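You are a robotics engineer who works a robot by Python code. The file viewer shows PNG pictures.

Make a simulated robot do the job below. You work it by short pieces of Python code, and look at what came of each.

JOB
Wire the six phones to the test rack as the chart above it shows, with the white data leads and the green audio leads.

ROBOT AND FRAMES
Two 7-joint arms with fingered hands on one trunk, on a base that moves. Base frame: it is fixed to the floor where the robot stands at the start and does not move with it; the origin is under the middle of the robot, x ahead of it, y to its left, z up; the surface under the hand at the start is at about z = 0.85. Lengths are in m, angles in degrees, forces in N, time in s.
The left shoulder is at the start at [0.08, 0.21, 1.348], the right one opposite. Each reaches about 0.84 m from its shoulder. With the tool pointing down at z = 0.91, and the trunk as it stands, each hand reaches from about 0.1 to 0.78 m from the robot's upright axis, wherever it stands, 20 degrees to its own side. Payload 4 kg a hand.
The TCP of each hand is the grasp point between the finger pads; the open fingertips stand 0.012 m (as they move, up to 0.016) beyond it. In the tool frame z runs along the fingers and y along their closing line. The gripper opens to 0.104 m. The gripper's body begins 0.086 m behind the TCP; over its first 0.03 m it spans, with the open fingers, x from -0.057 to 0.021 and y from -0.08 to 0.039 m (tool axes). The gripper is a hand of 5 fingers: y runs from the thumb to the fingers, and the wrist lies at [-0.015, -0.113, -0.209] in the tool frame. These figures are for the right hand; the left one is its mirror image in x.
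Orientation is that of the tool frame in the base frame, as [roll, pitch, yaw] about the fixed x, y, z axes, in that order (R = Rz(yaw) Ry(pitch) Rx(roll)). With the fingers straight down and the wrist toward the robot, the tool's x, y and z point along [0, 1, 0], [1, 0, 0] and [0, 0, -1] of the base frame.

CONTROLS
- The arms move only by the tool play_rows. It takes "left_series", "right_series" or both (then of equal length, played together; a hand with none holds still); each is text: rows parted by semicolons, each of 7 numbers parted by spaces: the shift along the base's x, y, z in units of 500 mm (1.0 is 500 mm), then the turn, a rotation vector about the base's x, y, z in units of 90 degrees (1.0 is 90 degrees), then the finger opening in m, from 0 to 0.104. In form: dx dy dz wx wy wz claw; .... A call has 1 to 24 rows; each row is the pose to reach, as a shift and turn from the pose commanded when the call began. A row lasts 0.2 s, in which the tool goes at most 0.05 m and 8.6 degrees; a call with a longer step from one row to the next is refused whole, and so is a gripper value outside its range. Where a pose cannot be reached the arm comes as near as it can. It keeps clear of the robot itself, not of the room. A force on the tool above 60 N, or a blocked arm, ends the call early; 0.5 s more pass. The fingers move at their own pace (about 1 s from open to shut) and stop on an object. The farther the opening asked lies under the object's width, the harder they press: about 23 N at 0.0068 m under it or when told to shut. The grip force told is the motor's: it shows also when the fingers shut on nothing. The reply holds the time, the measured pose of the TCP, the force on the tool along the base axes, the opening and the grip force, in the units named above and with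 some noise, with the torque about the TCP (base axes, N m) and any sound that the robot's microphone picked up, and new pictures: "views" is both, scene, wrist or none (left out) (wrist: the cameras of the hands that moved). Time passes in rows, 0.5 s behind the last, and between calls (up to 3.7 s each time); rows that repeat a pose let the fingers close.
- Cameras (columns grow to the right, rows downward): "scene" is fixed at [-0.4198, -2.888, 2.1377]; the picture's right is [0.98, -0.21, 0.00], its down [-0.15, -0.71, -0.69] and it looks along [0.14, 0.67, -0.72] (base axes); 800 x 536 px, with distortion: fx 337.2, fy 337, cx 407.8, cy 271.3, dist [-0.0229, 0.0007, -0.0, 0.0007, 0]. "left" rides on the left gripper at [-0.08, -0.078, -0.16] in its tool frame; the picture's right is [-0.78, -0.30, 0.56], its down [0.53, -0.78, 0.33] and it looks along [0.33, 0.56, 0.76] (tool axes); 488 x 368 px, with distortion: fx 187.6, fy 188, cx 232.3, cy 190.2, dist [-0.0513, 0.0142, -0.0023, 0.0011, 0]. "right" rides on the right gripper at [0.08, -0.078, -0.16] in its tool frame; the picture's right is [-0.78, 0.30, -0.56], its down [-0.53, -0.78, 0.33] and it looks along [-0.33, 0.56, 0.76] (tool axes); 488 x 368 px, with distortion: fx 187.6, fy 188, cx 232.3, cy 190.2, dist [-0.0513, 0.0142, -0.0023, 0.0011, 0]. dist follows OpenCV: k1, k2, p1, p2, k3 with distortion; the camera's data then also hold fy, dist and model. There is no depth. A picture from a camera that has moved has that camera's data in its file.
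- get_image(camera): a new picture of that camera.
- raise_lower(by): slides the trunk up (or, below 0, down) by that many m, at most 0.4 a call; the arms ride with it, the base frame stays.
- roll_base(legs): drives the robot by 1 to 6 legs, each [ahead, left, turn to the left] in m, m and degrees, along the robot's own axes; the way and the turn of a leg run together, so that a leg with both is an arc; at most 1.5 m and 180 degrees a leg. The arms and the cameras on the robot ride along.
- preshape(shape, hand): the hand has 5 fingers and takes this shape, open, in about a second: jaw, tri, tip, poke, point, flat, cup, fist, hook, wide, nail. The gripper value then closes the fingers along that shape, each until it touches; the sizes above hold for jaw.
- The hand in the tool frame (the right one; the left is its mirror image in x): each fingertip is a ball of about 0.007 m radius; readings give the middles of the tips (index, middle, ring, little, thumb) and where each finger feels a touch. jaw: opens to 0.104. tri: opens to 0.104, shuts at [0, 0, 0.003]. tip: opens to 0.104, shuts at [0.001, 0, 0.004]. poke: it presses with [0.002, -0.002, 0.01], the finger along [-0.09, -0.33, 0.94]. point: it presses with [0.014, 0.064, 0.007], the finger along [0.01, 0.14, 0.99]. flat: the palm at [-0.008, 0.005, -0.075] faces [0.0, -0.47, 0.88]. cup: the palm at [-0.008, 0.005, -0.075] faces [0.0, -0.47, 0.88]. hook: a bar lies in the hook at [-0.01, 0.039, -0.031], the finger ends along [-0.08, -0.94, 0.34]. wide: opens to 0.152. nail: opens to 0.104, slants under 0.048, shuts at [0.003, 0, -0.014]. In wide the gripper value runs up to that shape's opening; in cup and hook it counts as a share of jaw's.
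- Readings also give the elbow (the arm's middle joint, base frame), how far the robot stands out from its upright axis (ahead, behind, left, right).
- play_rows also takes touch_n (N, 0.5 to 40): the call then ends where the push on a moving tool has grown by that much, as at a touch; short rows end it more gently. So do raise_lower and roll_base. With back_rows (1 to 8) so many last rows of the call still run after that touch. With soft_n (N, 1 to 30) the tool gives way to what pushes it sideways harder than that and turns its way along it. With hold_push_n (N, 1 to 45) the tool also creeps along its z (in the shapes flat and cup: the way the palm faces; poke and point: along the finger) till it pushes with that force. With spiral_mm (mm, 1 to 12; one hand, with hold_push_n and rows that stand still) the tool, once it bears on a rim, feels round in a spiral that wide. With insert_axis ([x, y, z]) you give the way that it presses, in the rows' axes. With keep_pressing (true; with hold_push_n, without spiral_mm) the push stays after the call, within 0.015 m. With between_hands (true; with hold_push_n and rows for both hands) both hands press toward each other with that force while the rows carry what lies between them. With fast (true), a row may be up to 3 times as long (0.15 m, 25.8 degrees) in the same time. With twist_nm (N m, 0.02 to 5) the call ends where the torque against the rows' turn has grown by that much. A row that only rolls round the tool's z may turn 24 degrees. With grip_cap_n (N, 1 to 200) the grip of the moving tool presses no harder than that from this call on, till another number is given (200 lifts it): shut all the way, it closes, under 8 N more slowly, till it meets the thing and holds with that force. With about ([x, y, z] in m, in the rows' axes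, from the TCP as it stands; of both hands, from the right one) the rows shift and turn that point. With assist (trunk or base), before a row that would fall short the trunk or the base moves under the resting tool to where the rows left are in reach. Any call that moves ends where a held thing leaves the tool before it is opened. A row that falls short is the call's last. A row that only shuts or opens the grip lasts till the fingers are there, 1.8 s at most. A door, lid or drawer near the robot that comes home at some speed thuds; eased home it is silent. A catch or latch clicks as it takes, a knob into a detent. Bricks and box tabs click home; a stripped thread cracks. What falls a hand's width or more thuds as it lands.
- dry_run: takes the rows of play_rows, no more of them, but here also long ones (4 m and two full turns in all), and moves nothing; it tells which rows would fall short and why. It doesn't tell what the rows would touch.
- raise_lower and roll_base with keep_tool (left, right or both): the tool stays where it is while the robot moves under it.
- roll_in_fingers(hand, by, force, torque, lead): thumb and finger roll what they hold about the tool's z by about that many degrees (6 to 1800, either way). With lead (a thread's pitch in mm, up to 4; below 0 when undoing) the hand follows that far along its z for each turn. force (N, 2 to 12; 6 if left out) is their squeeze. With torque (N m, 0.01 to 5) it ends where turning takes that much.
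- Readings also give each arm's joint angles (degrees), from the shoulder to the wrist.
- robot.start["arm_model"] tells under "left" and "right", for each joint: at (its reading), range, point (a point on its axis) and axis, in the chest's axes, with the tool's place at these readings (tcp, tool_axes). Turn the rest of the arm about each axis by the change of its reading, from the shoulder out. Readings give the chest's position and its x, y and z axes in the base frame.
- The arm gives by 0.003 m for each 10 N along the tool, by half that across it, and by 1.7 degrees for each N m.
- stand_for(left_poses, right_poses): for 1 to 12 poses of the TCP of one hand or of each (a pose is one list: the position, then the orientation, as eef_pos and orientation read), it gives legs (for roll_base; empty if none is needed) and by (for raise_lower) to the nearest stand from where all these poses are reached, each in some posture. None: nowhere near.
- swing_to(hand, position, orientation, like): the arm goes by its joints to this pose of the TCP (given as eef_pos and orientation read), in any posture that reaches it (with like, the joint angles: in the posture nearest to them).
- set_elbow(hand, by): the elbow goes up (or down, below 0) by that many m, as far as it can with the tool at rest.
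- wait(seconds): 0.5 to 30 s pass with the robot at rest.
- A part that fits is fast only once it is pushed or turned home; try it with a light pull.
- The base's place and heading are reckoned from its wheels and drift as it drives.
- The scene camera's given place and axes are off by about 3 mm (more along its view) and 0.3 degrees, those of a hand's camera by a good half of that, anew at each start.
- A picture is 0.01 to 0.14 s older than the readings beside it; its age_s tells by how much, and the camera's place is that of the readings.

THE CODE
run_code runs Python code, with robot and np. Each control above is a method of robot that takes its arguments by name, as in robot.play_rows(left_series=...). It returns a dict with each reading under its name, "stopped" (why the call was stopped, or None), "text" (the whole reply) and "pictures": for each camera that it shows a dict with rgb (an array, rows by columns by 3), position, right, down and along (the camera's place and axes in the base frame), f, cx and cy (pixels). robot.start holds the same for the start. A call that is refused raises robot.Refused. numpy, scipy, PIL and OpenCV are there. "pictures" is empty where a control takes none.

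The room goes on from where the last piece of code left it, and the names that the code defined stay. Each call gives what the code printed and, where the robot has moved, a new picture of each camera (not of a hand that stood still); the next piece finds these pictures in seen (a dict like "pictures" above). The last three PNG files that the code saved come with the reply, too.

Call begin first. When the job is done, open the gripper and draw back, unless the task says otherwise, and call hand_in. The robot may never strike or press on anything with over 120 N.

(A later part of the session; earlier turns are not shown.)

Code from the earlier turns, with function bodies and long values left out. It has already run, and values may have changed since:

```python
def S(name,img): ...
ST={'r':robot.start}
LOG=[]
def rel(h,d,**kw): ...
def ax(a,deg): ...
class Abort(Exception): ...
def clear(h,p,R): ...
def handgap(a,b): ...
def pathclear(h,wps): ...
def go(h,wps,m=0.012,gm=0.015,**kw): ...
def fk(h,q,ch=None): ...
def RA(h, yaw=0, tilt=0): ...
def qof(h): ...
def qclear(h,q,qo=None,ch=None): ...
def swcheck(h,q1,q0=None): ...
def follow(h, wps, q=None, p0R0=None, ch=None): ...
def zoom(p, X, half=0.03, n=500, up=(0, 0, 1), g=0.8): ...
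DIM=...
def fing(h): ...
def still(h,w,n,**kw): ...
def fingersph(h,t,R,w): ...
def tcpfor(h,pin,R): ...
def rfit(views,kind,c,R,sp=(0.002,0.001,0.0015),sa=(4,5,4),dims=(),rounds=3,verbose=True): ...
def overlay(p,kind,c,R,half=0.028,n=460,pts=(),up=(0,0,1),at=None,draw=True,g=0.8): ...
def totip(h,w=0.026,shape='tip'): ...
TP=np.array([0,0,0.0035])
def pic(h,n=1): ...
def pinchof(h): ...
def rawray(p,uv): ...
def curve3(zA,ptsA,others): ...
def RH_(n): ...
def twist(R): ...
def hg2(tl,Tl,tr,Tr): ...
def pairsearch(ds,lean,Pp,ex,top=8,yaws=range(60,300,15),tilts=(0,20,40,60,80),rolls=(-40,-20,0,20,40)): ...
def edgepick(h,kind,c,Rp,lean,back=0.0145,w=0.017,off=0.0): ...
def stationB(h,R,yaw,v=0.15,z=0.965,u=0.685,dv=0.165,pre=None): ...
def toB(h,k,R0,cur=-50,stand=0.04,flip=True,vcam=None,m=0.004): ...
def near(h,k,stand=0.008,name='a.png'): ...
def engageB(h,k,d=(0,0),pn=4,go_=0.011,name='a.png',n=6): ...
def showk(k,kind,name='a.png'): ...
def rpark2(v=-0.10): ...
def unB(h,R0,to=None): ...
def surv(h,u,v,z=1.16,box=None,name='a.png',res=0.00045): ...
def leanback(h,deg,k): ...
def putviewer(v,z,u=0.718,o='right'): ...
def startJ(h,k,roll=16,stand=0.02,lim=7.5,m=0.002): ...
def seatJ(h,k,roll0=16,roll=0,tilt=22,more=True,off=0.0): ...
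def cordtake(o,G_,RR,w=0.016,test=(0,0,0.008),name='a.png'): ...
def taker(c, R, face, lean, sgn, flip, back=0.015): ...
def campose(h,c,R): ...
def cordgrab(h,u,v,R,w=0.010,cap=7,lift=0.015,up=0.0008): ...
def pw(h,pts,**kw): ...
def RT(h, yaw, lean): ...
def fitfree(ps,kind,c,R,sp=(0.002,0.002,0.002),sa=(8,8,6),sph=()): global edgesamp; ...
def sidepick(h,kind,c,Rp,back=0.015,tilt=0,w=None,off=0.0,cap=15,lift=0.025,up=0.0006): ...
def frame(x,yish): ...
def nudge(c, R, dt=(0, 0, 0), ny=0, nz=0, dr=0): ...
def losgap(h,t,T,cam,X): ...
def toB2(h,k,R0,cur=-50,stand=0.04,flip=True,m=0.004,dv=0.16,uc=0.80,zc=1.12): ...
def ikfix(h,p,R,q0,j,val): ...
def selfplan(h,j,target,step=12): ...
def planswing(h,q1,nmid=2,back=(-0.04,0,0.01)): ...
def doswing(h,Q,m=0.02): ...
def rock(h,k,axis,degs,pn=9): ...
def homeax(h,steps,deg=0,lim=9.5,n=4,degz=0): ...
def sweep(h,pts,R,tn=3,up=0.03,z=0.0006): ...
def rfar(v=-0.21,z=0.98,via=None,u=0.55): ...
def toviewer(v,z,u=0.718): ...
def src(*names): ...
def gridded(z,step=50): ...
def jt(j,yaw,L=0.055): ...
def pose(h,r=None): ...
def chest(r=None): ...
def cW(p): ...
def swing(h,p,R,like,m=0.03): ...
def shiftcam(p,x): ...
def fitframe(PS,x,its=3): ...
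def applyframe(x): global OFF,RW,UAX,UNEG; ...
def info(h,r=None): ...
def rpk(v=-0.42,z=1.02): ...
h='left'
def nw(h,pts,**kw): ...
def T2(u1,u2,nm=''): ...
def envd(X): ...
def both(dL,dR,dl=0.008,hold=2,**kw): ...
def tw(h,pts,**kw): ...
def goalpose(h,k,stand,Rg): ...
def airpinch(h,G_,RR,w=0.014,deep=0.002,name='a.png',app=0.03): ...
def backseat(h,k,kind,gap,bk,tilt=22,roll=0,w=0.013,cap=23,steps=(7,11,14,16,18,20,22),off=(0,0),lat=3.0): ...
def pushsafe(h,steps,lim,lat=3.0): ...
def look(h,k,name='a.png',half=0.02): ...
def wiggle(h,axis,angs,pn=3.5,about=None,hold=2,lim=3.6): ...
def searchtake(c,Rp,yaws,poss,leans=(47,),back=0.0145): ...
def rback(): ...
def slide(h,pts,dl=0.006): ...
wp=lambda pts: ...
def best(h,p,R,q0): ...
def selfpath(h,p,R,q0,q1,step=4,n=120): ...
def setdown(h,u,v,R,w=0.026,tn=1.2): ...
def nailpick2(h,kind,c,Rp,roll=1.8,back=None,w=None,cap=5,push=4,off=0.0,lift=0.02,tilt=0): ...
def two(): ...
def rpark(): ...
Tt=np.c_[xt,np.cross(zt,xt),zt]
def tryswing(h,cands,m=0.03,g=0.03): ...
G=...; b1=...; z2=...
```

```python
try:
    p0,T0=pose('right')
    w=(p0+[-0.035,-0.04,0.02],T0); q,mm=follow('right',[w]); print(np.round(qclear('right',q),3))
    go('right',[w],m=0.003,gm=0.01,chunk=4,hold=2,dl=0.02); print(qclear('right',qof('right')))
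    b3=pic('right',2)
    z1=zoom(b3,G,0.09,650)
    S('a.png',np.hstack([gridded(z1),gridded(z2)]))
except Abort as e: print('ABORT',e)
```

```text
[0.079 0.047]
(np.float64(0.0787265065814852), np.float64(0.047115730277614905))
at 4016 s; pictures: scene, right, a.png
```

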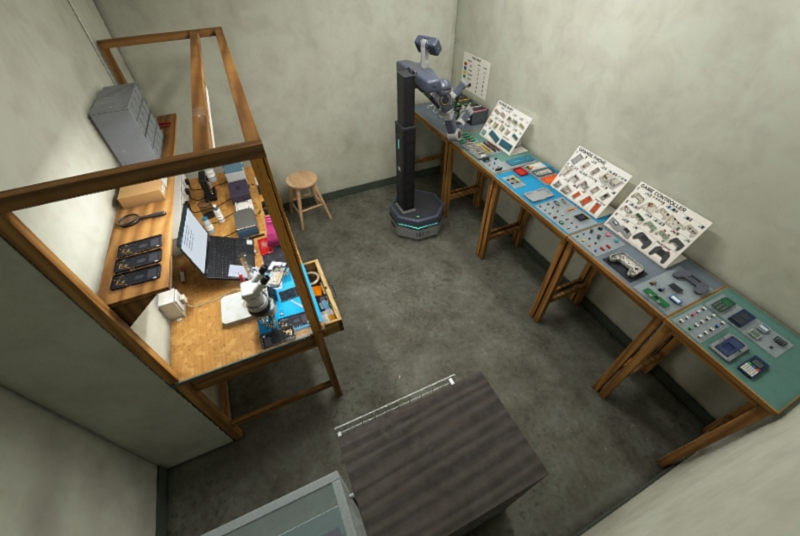

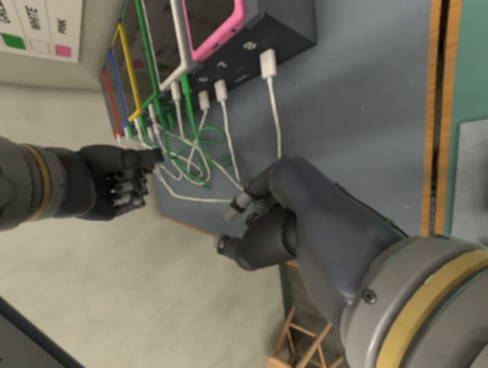

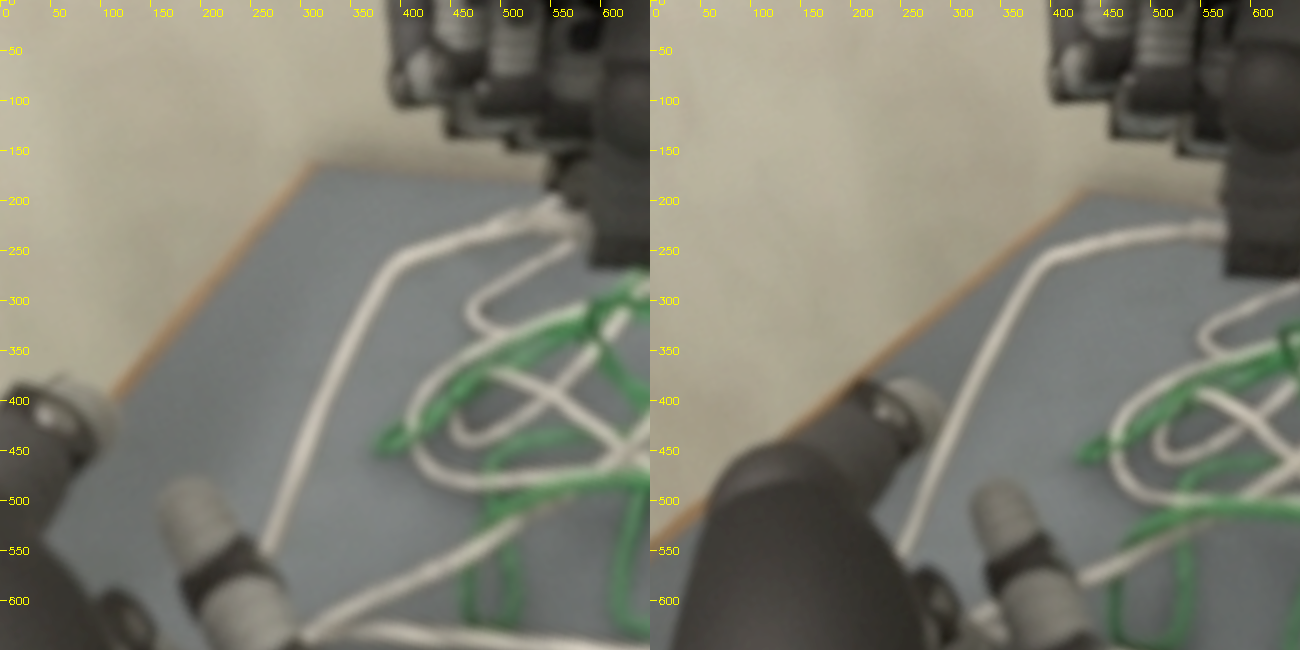

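```python
zb1=zoom(b1,G,0.09,650)
pA=[(470,235),(398,262),(370,305),(346,350),(322,400),(302,450),(285,500)]
p2=[(560,230),(500,233),(450,243),(397,258),(366,300),(336,350),(311,400),(289,450),(270,500),(253,550)]
p1=[(540,229),(480,235),(430,247),(392,262),(365,300),(336,350),(311,400),(289,450),(269,500)]
C3=curve3(z1,pA,[(z2,p2),(zb1,p1)]); print((C3*[1000,1000,1000,1]).round(1)); print(pinchof(h))
print(np.cumsum(np.r_[np.linalg.norm(C3[0,:3]-pinchof(h)),np.linalg.norm(np.diff(C3[:,:3],axis=0),axis=1)]).round(3))
```

```text
[[ 633.1  -52.9 1004.6    2.8]
 [ 615.2  -57.1  996.9    1.3]
 [ 608.9  -61.7  985.8    1.1]
 [ 603.5  -66.1  973.9    1.2]
 [ 597.8  -69.6  959.7    0.5]
 [ 593.3  -74.   945.7    0.3]
 [ 589.7  -79.3  932.1    1.1]]
[ 0.6654 -0.0396  1.0094]
[0.035 0.055 0.069 0.082 0.098 0.114 0.129]
at 4016 s; pictures: none, as the robot has not moved
```

```python
try:
    RR=ax([0,0,1],24)@ax([0,1,0],-52)@ax([1,0,0],90)@RA('right',0,0)
    G=np.array([0.6058,-0.0642,0.979]); tR=G-RR@TP
    q,mm=follow('right',[(tR-RR[:,2]*0.03,RR),(tR,RR)]); print(q.round(0),mm,np.round(qclear('right',q),3),handgap(pose(h),(tR,RR)))
    if qclear('right',q)[1]<0.005: raise Abort('arms')
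    d=airpinch('right',G,RR,w=0.016); print(qclear('right',qof('right'))); info('right'); fing(h)
except Abort as e: print('ABORT',e)
```

```text
[ -9.  34. -45.  66.  77. -41.  61.] 62.31254357326387 [0.072 0.015] 0.047
err [0.9 0.6 1.1]
  w 0.0003 g 4.8 idx [1.5 5.7 5.1] th [ 0.2 -8.1  3.8] touch None
tips apart 13.9
(np.float64(0.07270008314203748), np.float64(0.019389214689832963))
right p [ 0.6084 -0.0732  0.9784] x [0.56 0.25 0.79] z [-0.41  0.91  0.  ] F [0.4 0.3 0.1] w 0.0003 g 6.7 
   q [-7.4, 32.7, -44.7, 67.2, 76.8, -42.1, 60.6] elb [ 0.403 -0.531  1.01 ] stop None
  w 0.0056 g 6.1 idx [ -2.7   9.  -12.7] th [ -1.5 -12.4 -15.6] touch [[0.0002, 0.0041, -0.0084], None, None, None, [-0.0019, -0.0077, -0.0132]]
at 4025 s; pictures: scene, right, a.png
```

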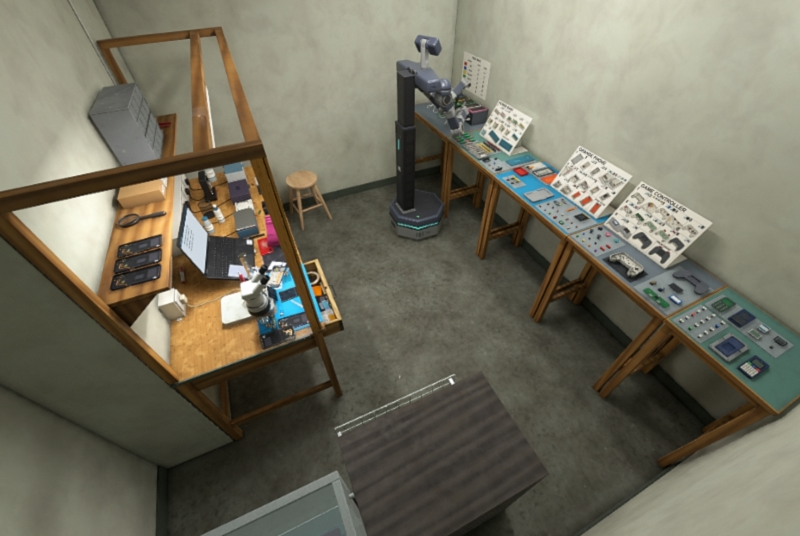

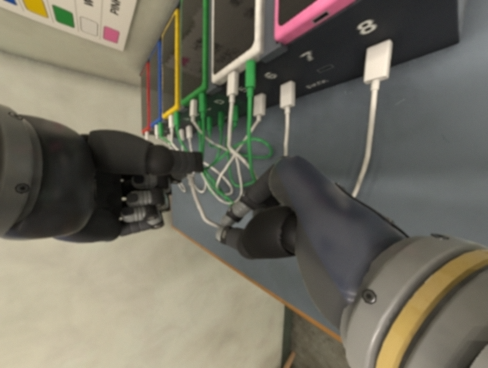

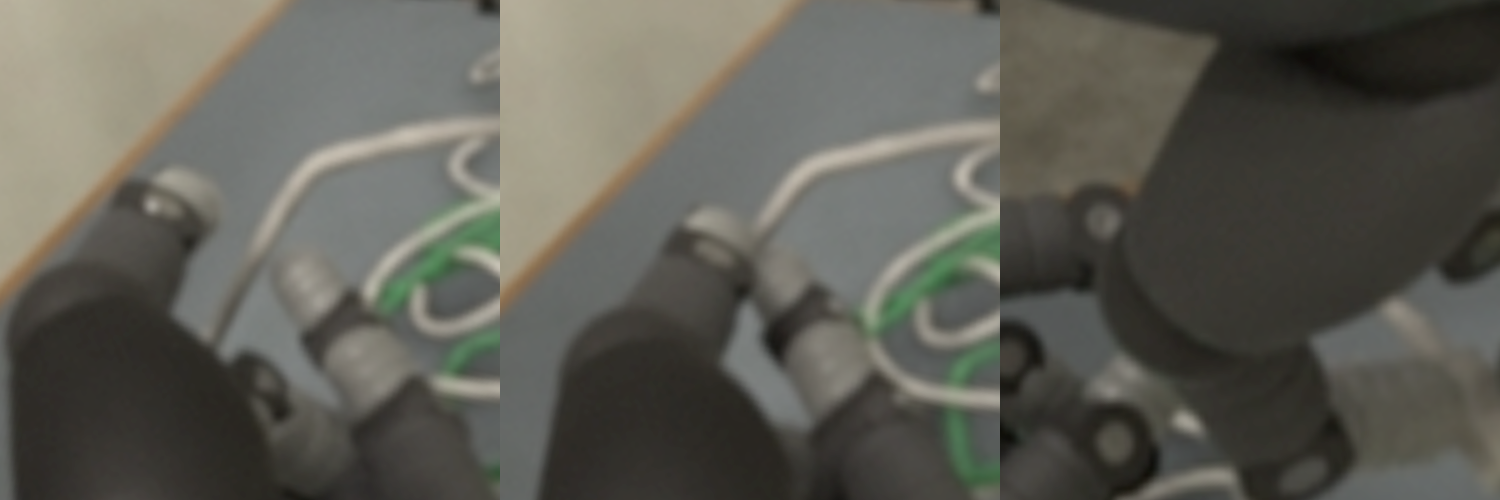

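```python
for r in LOG[-140::12]:
    if 'right_fingertips' in r:
        f=np.array(r['right_fingertips']); print(round(np.linalg.norm(f[0]-f[4])*1000,1),r.get('right_grip force'),end=' | ')
a0=pic('right',2); P0=pinchof('right')
rel('right',[0.012,-0.008,0.004],dl=0.004,hold=2); fing('right'); fing(h)
a=pic('right',2)
S('a.png',np.hstack([zoom(x,P0,0.06,550)['rgb'] for x in (a0,a)]))
```

```text
10.3 None | 10.3 None | 10.3 None | 10.3 None | 10.3 None | 10.3 None | 10.3 None | 10.3 None | 10.3 None | 10.3 None | 10.3 None | 29.1 None |   w 0.0003 g 6.8 idx [1.5 5.7 5.1] th [ 0.2 -8.1  3.8] touch None
  w 0.0056 g 6.2 idx [ -3.8   9.2 -12.7] th [ -1.5 -12.4 -15.6] touch [[-0.0003, 0.0036, -0.0082], None, None, None, [-0.0025, -0.0087, -0.0134]]
at 4026 s; pictures: scene, right, a.png
```

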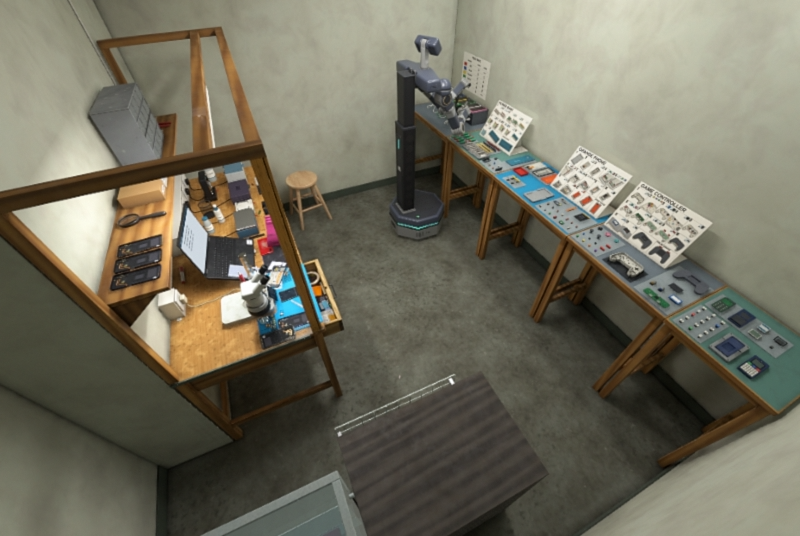

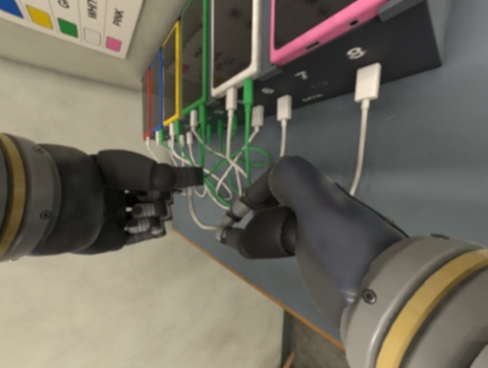

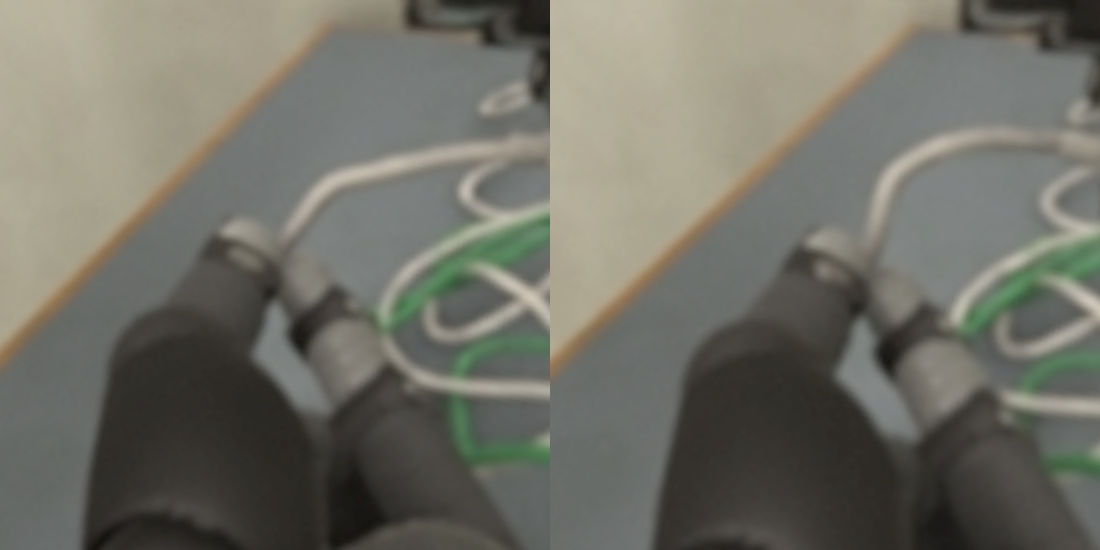

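```python
try:
    still(h,0.016,2); still(h,0.03,3)
    rel(h,[0.003,0.005,0.03],dl=0.008,hold=1)
    w=[([0.66,0.03,1.07],RA(h,5,0)),([0.64,0.10,1.09],RA(h,-10,0))]
    q,mm=follow(h,w); print(q.round(0),mm,np.round(qclear(h,q),3))
    go(h,w,m=0.003,gm=0.005,chunk=4,dl=0.02,hold=1); info(h); print(qclear(h,qof(h))); fing('right')
    a=pic('right',2); b=pic(h,2); P0=pinchof('right')
    S('a.png',np.hstack([zoom(x,P0,0.08,550)['rgb'] for x in (a,b)]))
except Abort as e: print('ABORT',e)
```

```text
[-21.  63.  56.  98. -74. -89.  17.] 15.31270355875344 [0.172 0.053]
left p [0.6388 0.1002 1.0909] x [-0.98  0.17 -0.  ] z [ 0.  0. -1.] F [-0.3  0.2  0.1] w 0.0308 g 0.1 
   q [-20.9, 62.0, 54.7, 98.6, -74.1, -89.7, 17.2] elb [ 0.493 -0.227  1.122] stop None
(np.float64(0.17399846910133954), np.float64(0.05288141544827748))
  w 0.0003 g 7.1 idx [1.5 5.7 5.1] th [ 0.2 -8.1  3.8] touch None
at 4034 s; pictures: scene, left, a.png
```

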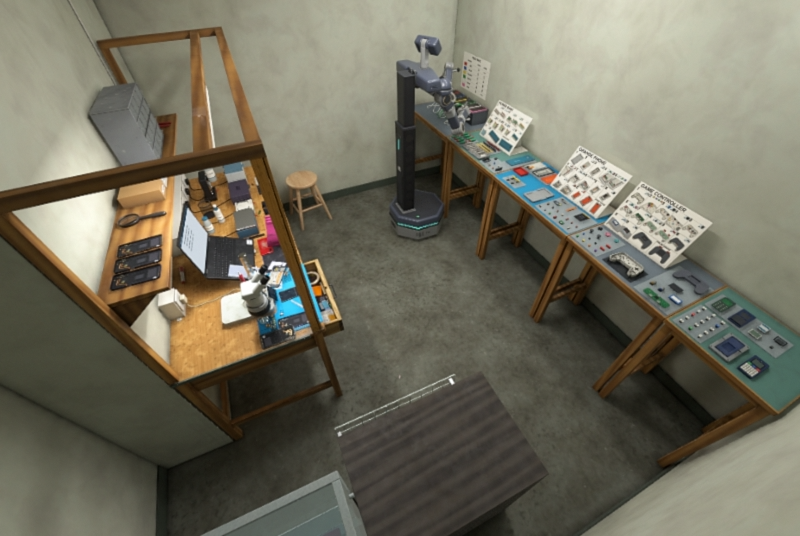

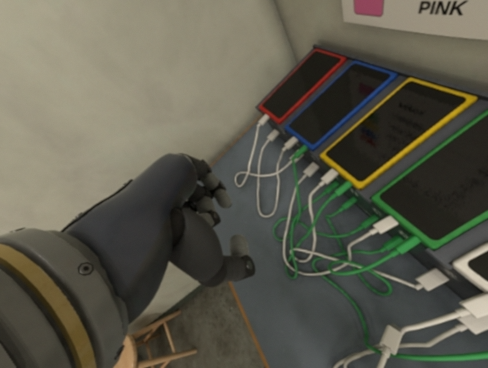

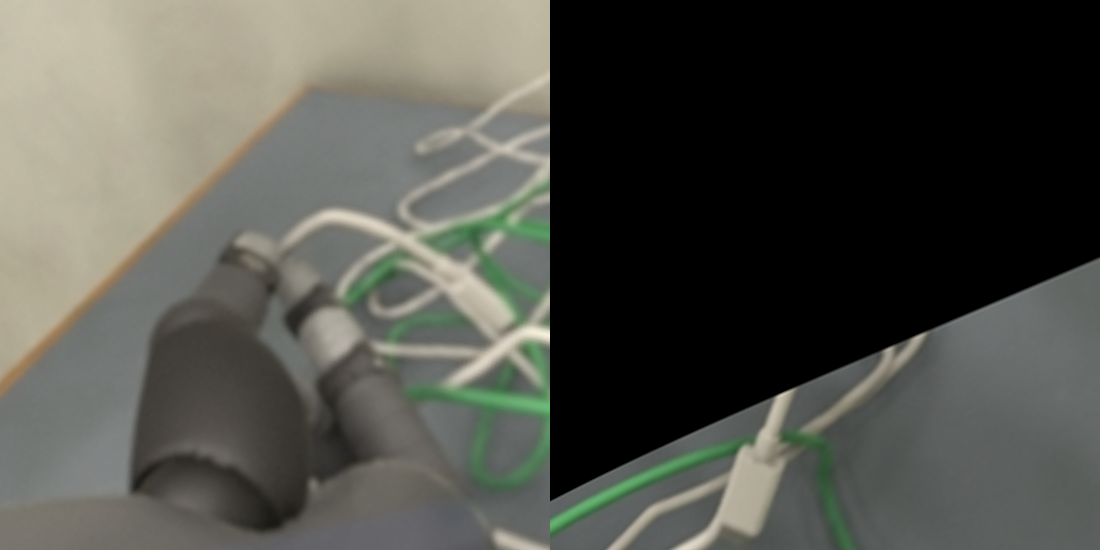

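```python
Qs=[np.array(x,float) for x in ([23,70,78,92,-28,-109,-68],[45,35,45,92,35,-95,-20],[71,15,7,94,70,-97,5])]
q0=qof(h)
for q in Qs:
    print(q,swcheck(h,q,q0),fk(h,q,chest())[0].round(3),fk(h,q,chest())[1].round(2).tolist()); q0=q
print(Tt.round(2))
```

```text
[  23.   70.   78.   92.  -28. -109.  -68.] (array([0.158, 0.053]), array([0.54, 0.1 , 1.03]), array([0.64, 0.22, 1.09])) [0.544 0.225 1.038] [[-0.4, 0.91, 0.13], [0.87, 0.42, -0.25], [-0.28, 0.02, -0.96]]
[ 45.  35.  45.  92.  35. -95. -20.] (array([0.118, 0.116]), array([0.54, 0.22, 1.04]), array([0.55, 0.29, 1.05])) [0.55  0.263 1.04 ] [[-0.49, 0.64, 0.59], [0.62, 0.73, -0.28], [-0.61, 0.23, -0.76]]
[ 71.  15.   7.  94.  70. -97.   5.] (array([0.116, 0.169]), array([0.55, 0.12, 1.02]), array([0.55, 0.26, 1.04])) [0.548 0.123 1.02 ] [[-0.27, 0.79, 0.56], [0.29, 0.62, -0.73], [-0.92, -0.04, -0.39]]
[[-0.26  0.78  0.57]
 [ 0.28  0.62 -0.73]
 [-0.92 -0.03 -0.38]]
at 4034 s; pictures: none, as the robot has not moved
```

```python
try:
    for q in Qs:
        if not tryswing(h,[q]): raise Abort('swing')
    info(h)
    totip(h,0.02)
    print(qclear(h,qof(h))); fing('right')
except Abort as e: print('ABORT',e)
```

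```text
[  23.   70.   78.   92.  -28. -109.  -68.] (array([0.158, 0.053]), array([0.54, 0.1 , 1.03]), array([0.64, 0.22, 1.09]))
[  23.   70.   79.   93.  -29. -109.  -69.]
[ 45.  35.  45.  92.  35. -95. -20.] (array([0.118, 0.116]), array([0.54, 0.22, 1.04]), array([0.55, 0.29, 1.05]))
[ 45.  35.  45.  93.  35. -95. -20.]
[ 71.  15.   7.  94.  70. -97.   5.] (array([0.117, 0.168]), array([0.55, 0.12, 1.02]), array([0.55, 0.26, 1.04]))
[ 69.  15.   9.  94.  70. -98.   5.]
left p [0.5474 0.1233 1.019 ] x [-0.27  0.29 -0.92] z [ 0.55 -0.73 -0.39] F [-0.2 -0.2  0.2] w 0.0308 g 0.0 
   q [69.3, 14.9, 9.1, 94.4, 69.5, -97.8, 4.9] elb [ 0.279 -0.061  0.976] stop None
(np.float64(0.13820799909521686), np.float64(0.19041945237603275))
  w 0.0003 g 6.7 idx [1.5 5.7 5.1] th [ 0.2 -8.1  3.8] touch None
at 4045 s; pictures: scene, left
```

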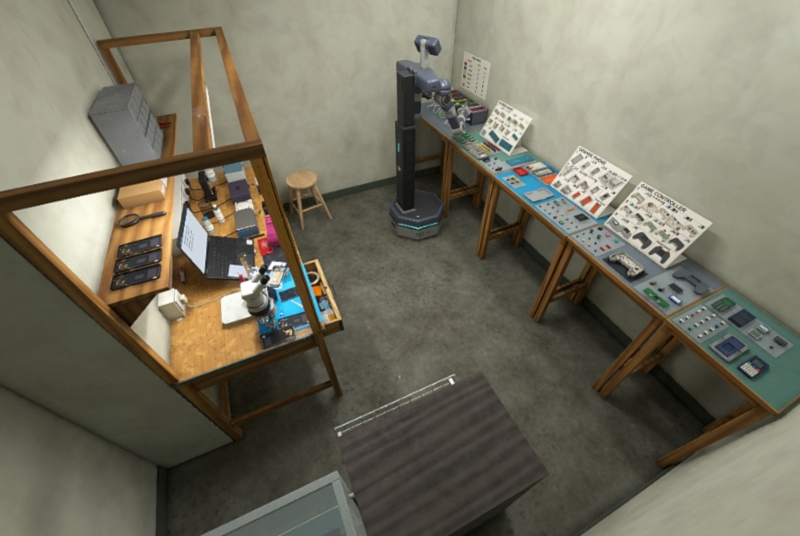

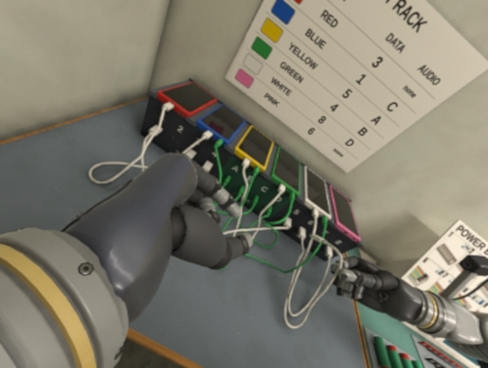

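```python
try:
    p0,T0=pose('right'); RH=RA('right',90,30); Ph=np.array([0.63,-0.09,1.05])
    w=[(p0+[-0.012,-0.005,0.035],T0),(Ph-RH@TP,RH)]
    q,mm=follow('right',w); print(q.round(0),mm,np.round(qclear('right',q),3))
    go('right',w,m=0.003,gm=0.01,chunk=6,dl=0.012,da=5,hold=3); info('right'); fing('right'); print(qclear('right',qof('right')))
    a=pic('right',3); b=pic(h,3); P0=pinchof('right')+[0,0.025,-0.04]
    z1=zoom(a,P0,0.07,650); z2=zoom(b,P0,0.07,650)
    S('a.png',np.hstack([gridded(z1),gridded(z2)]))
except Abort as e: print('ABORT',e)
```

```text
[-14.  62. -65.  83.  22. -78.  94.] 36.8662212678223 [0.135 0.16 ]
right p [ 0.6302 -0.0912  1.0552] x [0.01 0.87 0.5 ] z [ 0.    0.5  -0.87] F [ 0.5 -0.1 -1.4] w 0.0003 g 7.2 
   q [-14.4, 60.9, -63.8, 84.4, 20.7, -79.2, 93.2] elb [ 0.507 -0.489  1.117] stop None
  w 0.0003 g 7.2 idx [1.5 5.7 5.1] th [ 0.2 -8.1  3.8] touch None
(np.float64(0.13724708153245446), np.float64(0.15949117887735093))
at 4051 s; pictures: scene, right, a.png
```

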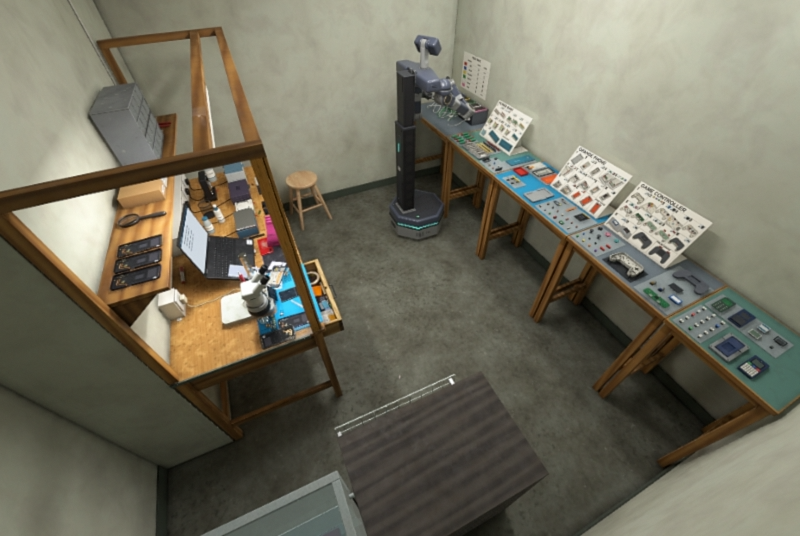

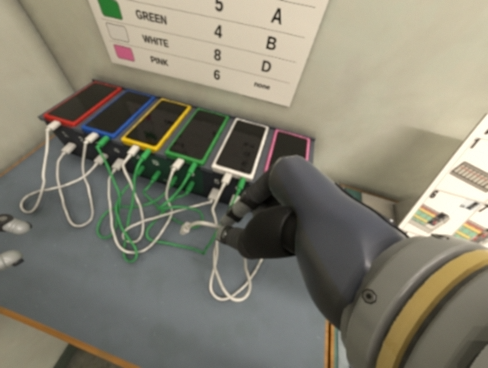

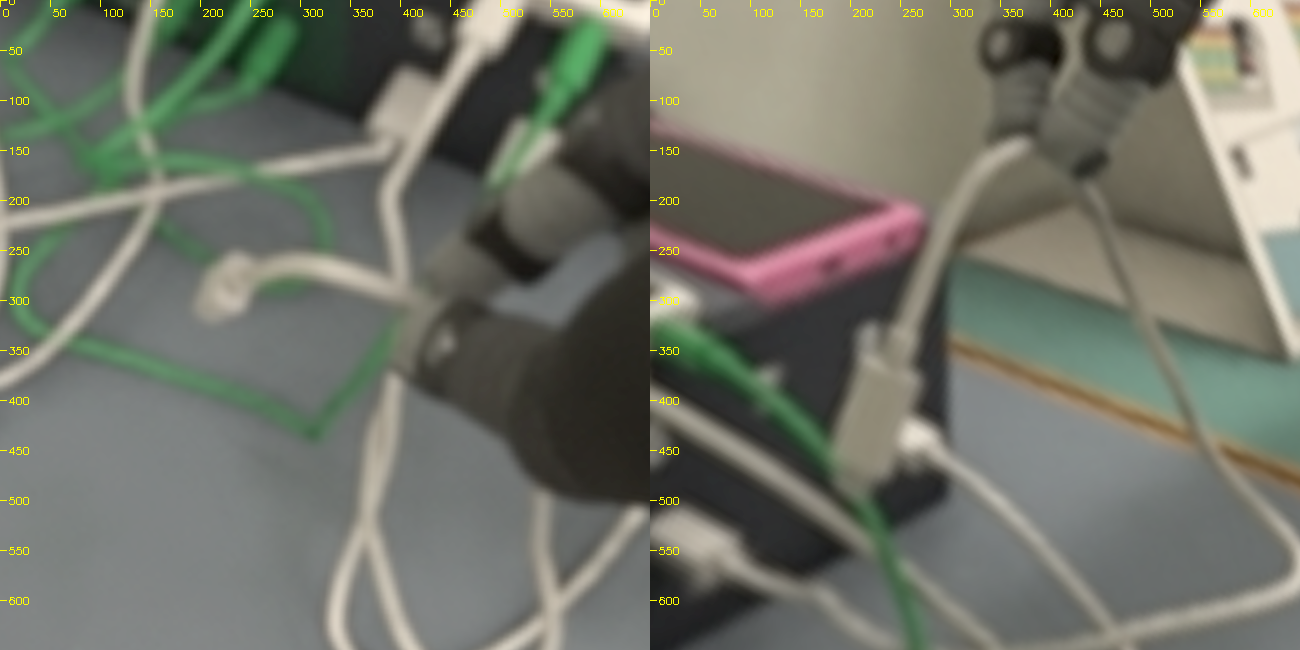

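```python
Xr=T2((232,280),(246,366),'rear'); Xf=T2((218,292),(212,484),'front')
try:
    Pl=Xf+[-0.035,0.075,0.03]
    w=[(Pl-Tt@TP,Tt)]; q,mm=follow(h,w); print(q.round(0),mm,np.round(qclear(h,q),3))
    go(h,w,m=0.003,gm=0.01,chunk=6,dl=0.02,hold=3); info(h)
    a=pic('right',3); b=pic(h,3); P0=(Xr+Xf)/2
    z1=zoom(a,P0,0.03,600); z2=zoom(b,P0,0.03,600)
    S('a.png',np.hstack([gridded(z1),gridded(z2)]))
except Abort as e: print('ABORT',e)
```

```text
rear [ 631.1  -41.  1010.6] h 160.3 [0.0, 0.0]
front [634.9 -32.9 985. ] h 134.7 [0.8, 0.8]
[ 59.   4.   4. 105.  67. -83.  10.] 24.36017317225351 [0.133 0.115]
left p [0.5983 0.0426 1.0181] x [-0.26  0.27 -0.93] z [ 0.57 -0.73 -0.38] F [-0.4 -0.  -0.2] w 0.0173 g 0.1 
   q [59.2, 3.1, 3.8, 105.9, 67.3, -82.6, 10.5] elb [ 0.254 -0.118  0.968] stop None
at 4053 s; pictures: scene, left, a.png
```

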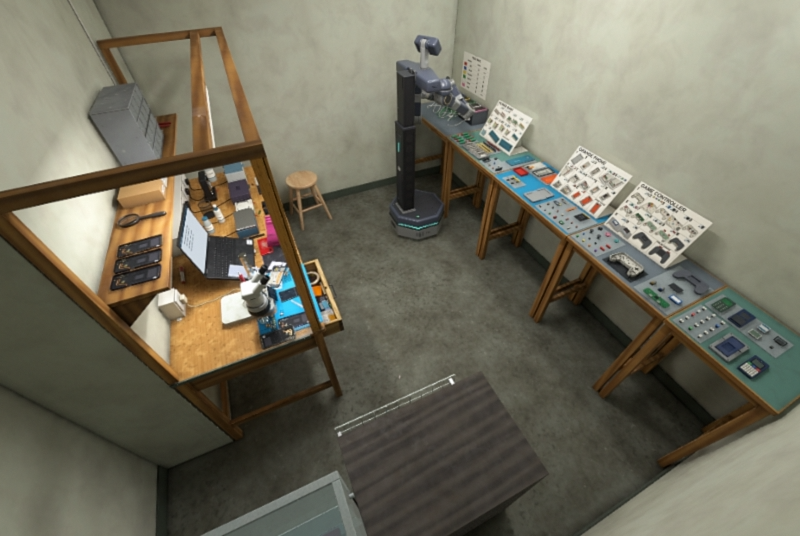

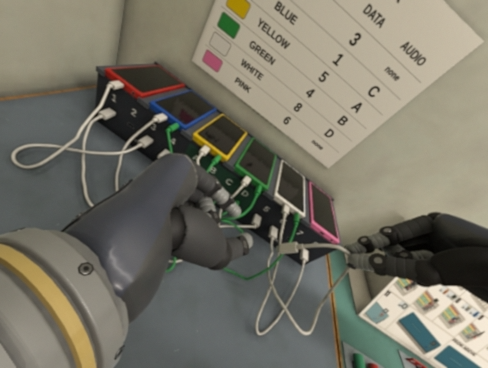

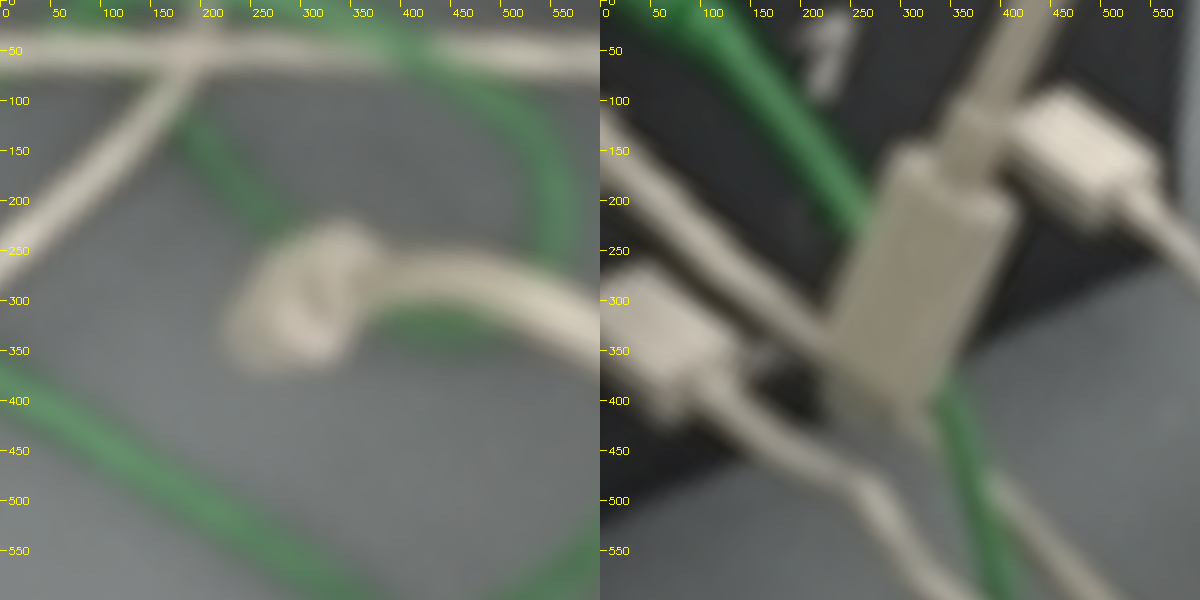

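```python
Xr=T2((325,292),(358,180),'rear'); Xf=T2((272,322),(272,385),'front')
ex=(Xf-Xr)/np.linalg.norm(Xf-Xr)
e1=z1['right']*(350-303)+z1['down']*(228-360); ey=e1-ex*(e1@ex); ey/=np.linalg.norm(ey)
Rp=np.c_[ex,ey,np.cross(ex,ey)]; c=Xr+ex*DIM['C']['L']; print(Rp.round(2),np.linalg.norm(Xf-Xr),DIM['C'])
sph=np.vstack([fingersph('right',*pose('right'),0),fingersph(h,*pose(h),0)]) if isinstance(fingersph(h,*pose(h),0),np.ndarray) else list(fingersph('right',*pose('right'),0))+list(fingersph(h,*pose(h),0))
c,Rp=rfit([(a,None,None,sph),(b,None,None,sph)],'C',c,Rp,sp=(0.002,0.0015,0.0015),sa=(10,5,5)); print(c,Rp.round(2))
S('a.png',np.hstack([overlay(x,'C',c,Rp,0.03,600,g=0.8,at=c-Rp[:,0]*0.012) for x in (a,b)]))
```

```text
rear [ 630.5  -42.1 1011.5] h 161.2 [0.0, 0.0]
front [632.7 -33.5 988.6] h 138.3 [0.4, 0.4]
[[ 0.09  0.91  0.42]
 [ 0.35  0.36 -0.86]
 [-0.93  0.22 -0.29]] 0.024565281273573672 {'L': 0.023, 'W': 0.012, 'H': 0.007, 'l': 0.0063, 'w': 0.0082, 'h': 0.0024, 'ch': 0.001}
C tip [634.  -30.9 983.9] hpr [ 75.5 -66.9 150.8] sd [0.16 0.21 0.19 2.07 0.69 0.66] noise [3.0, 5.4] {}
[ 0.6334 -0.0333  0.9897] [[ 0.1   0.96  0.27]
 [ 0.38  0.22 -0.9 ]
 [-0.92  0.19 -0.34]]
at 4053 s; pictures: a.png
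```

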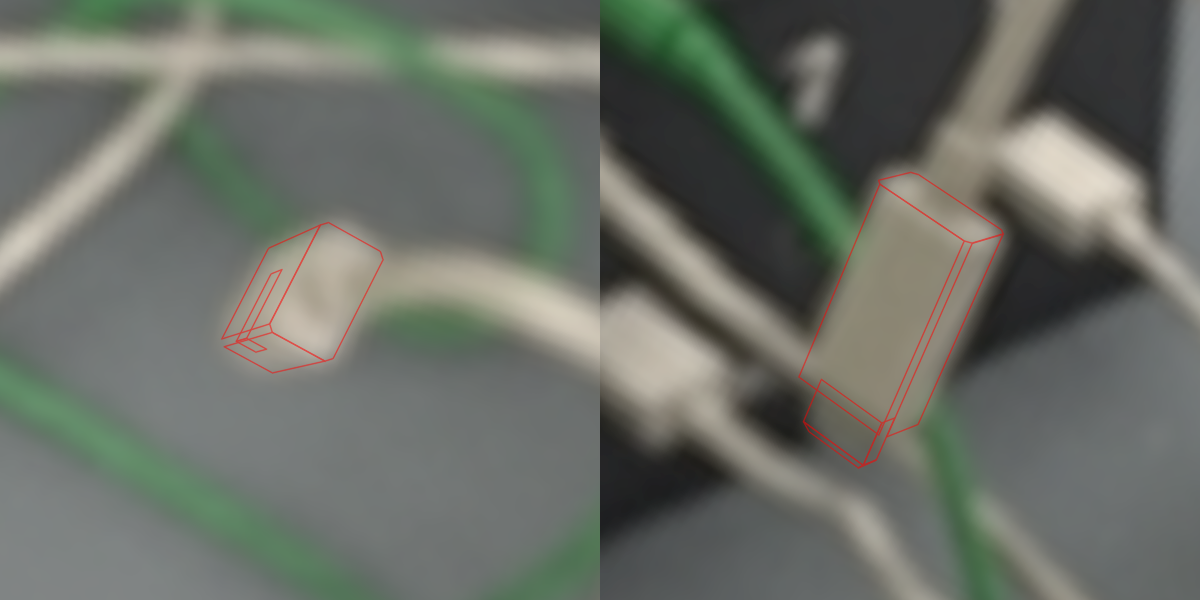

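```python
res=searchtake(c,Rp,(-75,-60,-45,-30,-15,0,30,60),[(0.63,-0.09,1.05),(0.62,-0.13,1.05),(0.60,-0.09,1.06)])
for x in res[:24]: print(round(x[0]),*x[1:])
```

```text
23 30 (0.6, -0.09, 1.06) 47 -1 0.021 [0.128 0.021] [ 70.  71. -80.  84. 102. -92. -13.]
22 30 (0.62, -0.13, 1.05) 47 -1 0.021 [0.106 0.021] [ 63.  65. -75.  83.  95. -93.  -9.]
22 60 (0.6, -0.09, 1.06) 47 -1 0.021 [0.146 0.021] [ 83.  53. -71. 103.  82. -93.  16.]
21 30 (0.63, -0.09, 1.05) 47 -1 0.021 [0.097 0.021] [ 64.  68. -76.  76.  97. -94. -16.]
20 60 (0.63, -0.09, 1.05) 47 -1 0.021 [0.13  0.021] [ 75.  51. -66.  97.  77. -95.  14.]
20 60 (0.62, -0.13, 1.05) 47 -1 0.021 [0.136 0.021] [ 73.  47. -67. 103.  73. -95.  20.]
17 0 (0.62, -0.13, 1.05) 47 -1 0.021 [0.076 0.021] [ 47.  78. -86.  64. 108. -98. -39.]
17 0 (0.6, -0.09, 1.06) 47 -1 0.021 [0.098 0.021] [ 54.  82. -90.  67. 113. -98. -43.]
15 0 (0.63, -0.09, 1.05) 47 -1 0.021 [0.068 0.021] [  48.   80.  -87.   57.  109. -100.  -46.]
14 -15 (0.6, -0.09, 1.06) 47 -1 0.021 [0.09  0.021] [  46.   86.  -96.   61.  116. -101.  -56.]
14 -15 (0.62, -0.13, 1.05) 47 -1 0.021 [0.068 0.021] [  39.   82.  -92.   56.  112. -101.  -53.]
12 -15 (0.63, -0.09, 1.05) 47 -1 0.021 [0.061 0.021] [  39.   84.  -94.   49.  113. -103.  -60.]
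11 -30 (0.62, -0.13, 1.05) 47 -1 0.021 [0.065 0.021] [  31.   85.  -98.   50.  115. -104.  -67.]
10 -30 (0.6, -0.09, 1.06) 47 -1 0.021 [0.086 0.021] [  38.   88. -101.   56.  117. -103.  -69.]
9 -30 (0.63, -0.09, 1.05) 47 -1 0.021 [0.058 0.011] [  32.   86.  -99.   44.  114. -106.  -74.]
7 -45 (0.63, -0.09, 1.05) 47 -1 0.021 [ 0.059 -0.037] [  26.   88. -104.   42.  114. -108.  -86.]
3 -60 (0.63, -0.09, 1.05) 47 -1 0.021 [ 0.064 -0.068] [  21.   90. -109.   43.  113. -108.  -96.]
3 -45 (0.62, -0.13, 1.05) 47 -1 0.021 [ 0.066 -0.008] [  24.   88. -103.   47.  115. -106.  -79.]
2 -45 (0.6, -0.09, 1.06) 47 -1 0.021 [ 0.088 -0.024] [  32.   91. -105.   54.  117. -105.  -80.]
1 -60 (0.62, -0.13, 1.05) 47 -1 0.021 [ 0.072 -0.049] [  19.   90. -108.   47.  115. -106.  -90.]
0 -60 (0.6, -0.09, 1.06) 47 -1 0.021 [ 0.094 -0.047] [  27.   93. -109.   55.  116. -105.  -91.]
at 4053 s; pictures: none, as the robot has not moved
```

```python
try:
    tR0,TR0=pose('right'); Pr0=tR0+TR0@TP
    Rz=ax([0,0,1],62); pos=np.array([0.635,-0.115,1.055]); c2=pos+Rz@(c-Pr0); R2=Rz@Rp; TR2=Rz@TR0
    t,T=taker(c2,R2,'flat',47,-1,True,back=0.0145); print(t,T.round(2))
    lv=np.array([T[0,2],T[1,2],0]); lv/=np.linalg.norm(lv)
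    w=[(pose(h)[0]+[0,0.04,0.02],Tt),(t-lv*0.09+[0,0,0.02],T)]
    q,mm=follow(h,w); print(q.round(0),mm,np.round(qclear(h,q),3),pathclear(h,w))
    wr=[(pos-TR2@TP,TR2)]; qr,mm=follow('right',wr); print(qr.round(0),mm,np.round(qclear('right',qr,q),3))
    go(h,w[:1],m=0.003,gm=0.01,chunk=6,dl=0.02)
    go('right',wr,m=0.003,gm=0.01,chunk=6,dl=0.012,da=4,hold=2); info('right'); fing('right')
    go(h,w[1:],m=0.003,gm=0.01,chunk=6,dl=0.02,hold=3); info(h); print(qclear(h,qof(h)))
    a=pic('right',3); b=pic(h,3)
    S('a.png',np.hstack([overlay(x,'C',c2,R2,0.03,600,g=0.8,at=c2-R2[:,0]*0.012) for x in (a,b)]))
except Abort as e: print('ABORT',e)
```

```text
[ 0.5922 -0.0882  1.0086] [[-0.01  0.92 -0.39]
 [ 0.87 -0.18 -0.45]
 [-0.49 -0.34 -0.8 ]]
[  44.   46.  -20.   80.   52. -114.    1.] 0.9675364805967206 [0.091 0.061] ((np.float64(0.091), np.int64(2), 'rack'), np.float64(0.058))
[ -8.  69. -57.  57.  84. -68.   0.] 43.148796472058706 [0.118 0.069]
right p [ 0.6369 -0.1153  1.0563] x [-0.76  0.41  0.5 ] z [-0.44  0.24 -0.86] F [-0.6 -0.1 -0.3] w 0.0003 g 6.7 
   q [-8.2, 67.3, -55.1, 58.0, 82.2, -69.3, 0.2] elb [ 0.524 -0.512  1.144] stop None
  w 0.0003 g 6.7 idx [1.5 5.7 5.1] th [ 0.2 -8.1  3.8] touch None
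left p [ 0.6504 -0.0187  1.0277] x [-0.01  0.87 -0.49] z [-0.39 -0.45 -0.8 ] F [ 0.6 -0.4 -1.4] w 0.0173 g 0.0 
   q [51.6, 48.0, -31.5, 80.8, 60.1, -109.5, 4.7] elb [0.384 0.059 1.057] stop None
(np.float64(0.0930026670711923), np.float64(0.0701793980591979))
at 4063 s; pictures: scene, right, left, a.png
```

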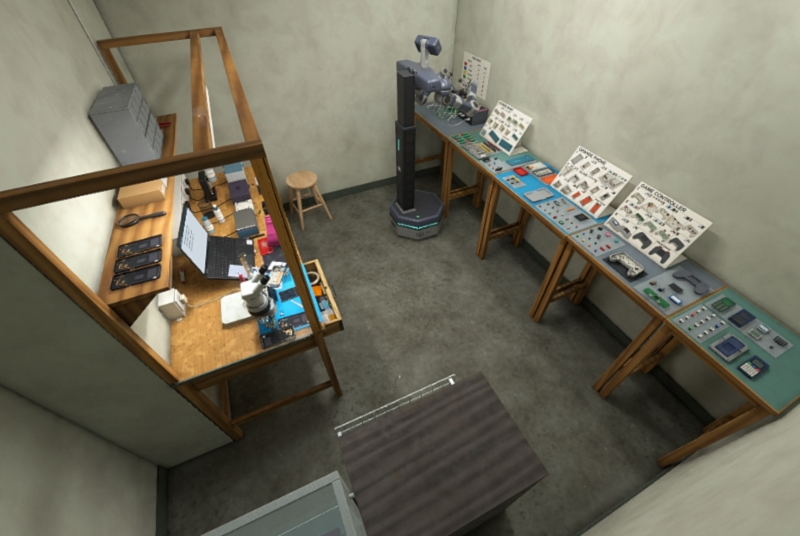

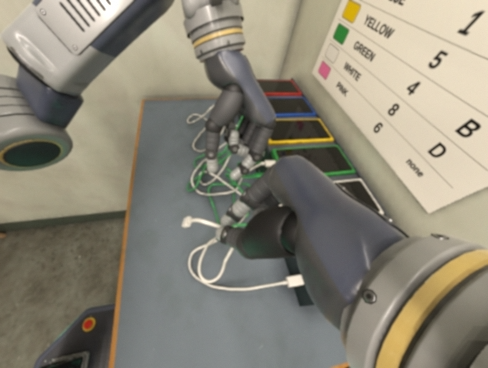

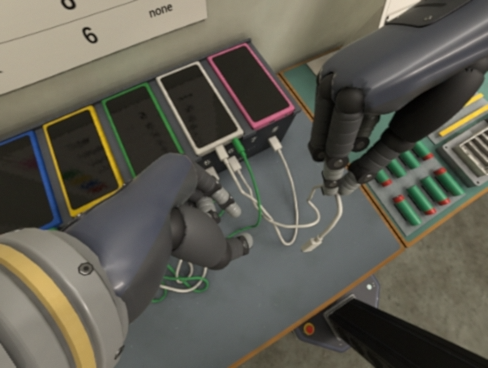

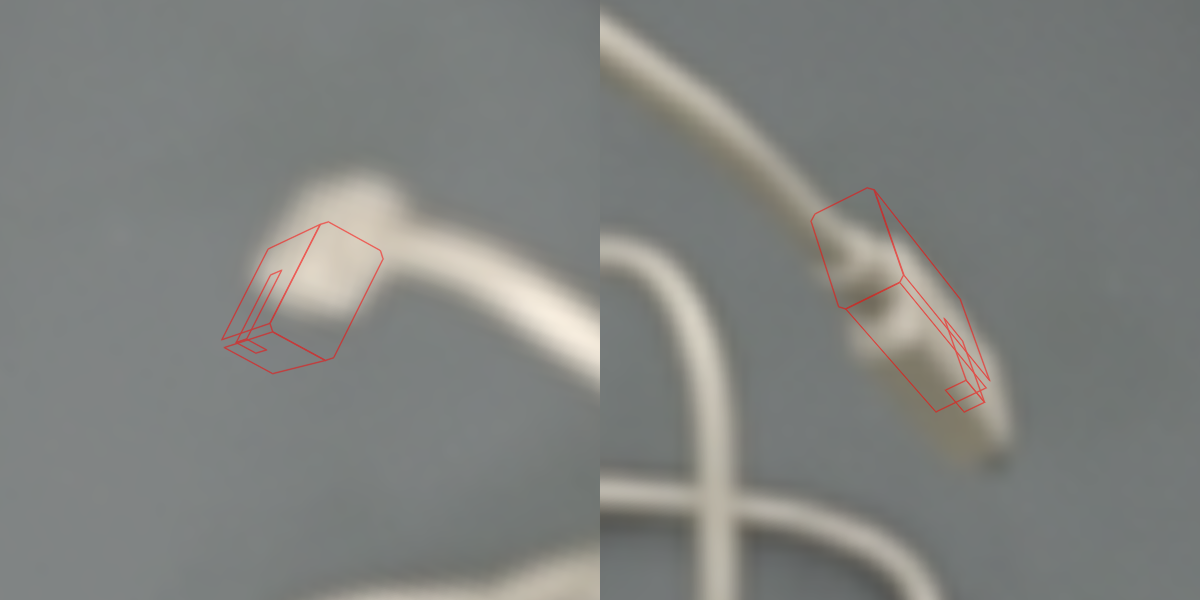

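```python
def bothsph():
    s1=fingersph('right',*pose('right'),0); s2=fingersph(h,*pose(h),0)
    return np.vstack([s1,s2]) if isinstance(s1,np.ndarray) else list(s1)+list(s2)
P0=c2-R2[:,0]*0.012; z1=zoom(a,P0,0.03,600); z2=zoom(b,P0,0.03,600)
Xr=T2((352,246),(272,296),'rear')
sph=bothsph()
c,Rp=rfit([(a,None,None,sph),(b,None,None,sph)],'C',Xr+R2[:,0]*0.023,R2,sp=(0.002,0.0015,0.0015),sa=(8,5,5)); print(c,Rp.round(2))
t,T=taker(c,Rp,'flat',47,-1,True,back=0.0145); lv=np.array([T[0,2],T[1,2],0]); lv/=np.linalg.norm(lv)
q,mm=follow(h,[(t-lv*0.055,T),(t,T)]); print(q.round(0),mm,np.round(qclear(h,q),3),handgap((t,T),pose('right')))
S('a.png',np.hstack([overlay(x,'C',c,Rp,0.03,600,g=0.8,at=c-Rp[:,0]*0.012) for x in (a,b)]))
```

```text
rear [ 594.7  -86.8 1013.5] h 163.2 [0.1, 0.1]
C tip [586.2 -76.6 987. ] hpr [129.8 -64.  149.5] sd [0.34 0.22 0.1  1.41 0.4  0.73] noise [3.0, 3.0] {}
[ 0.588  -0.0787  0.9927] [[-0.28  0.37  0.89]
 [ 0.34  0.9  -0.27]
 [-0.9   0.22 -0.38]]
[  52.   38.  -36.   96.   58. -114.    8.] 1.3717441116316138 [0.126 0.022] 0.02
at 4063 s; pictures: a.png
```

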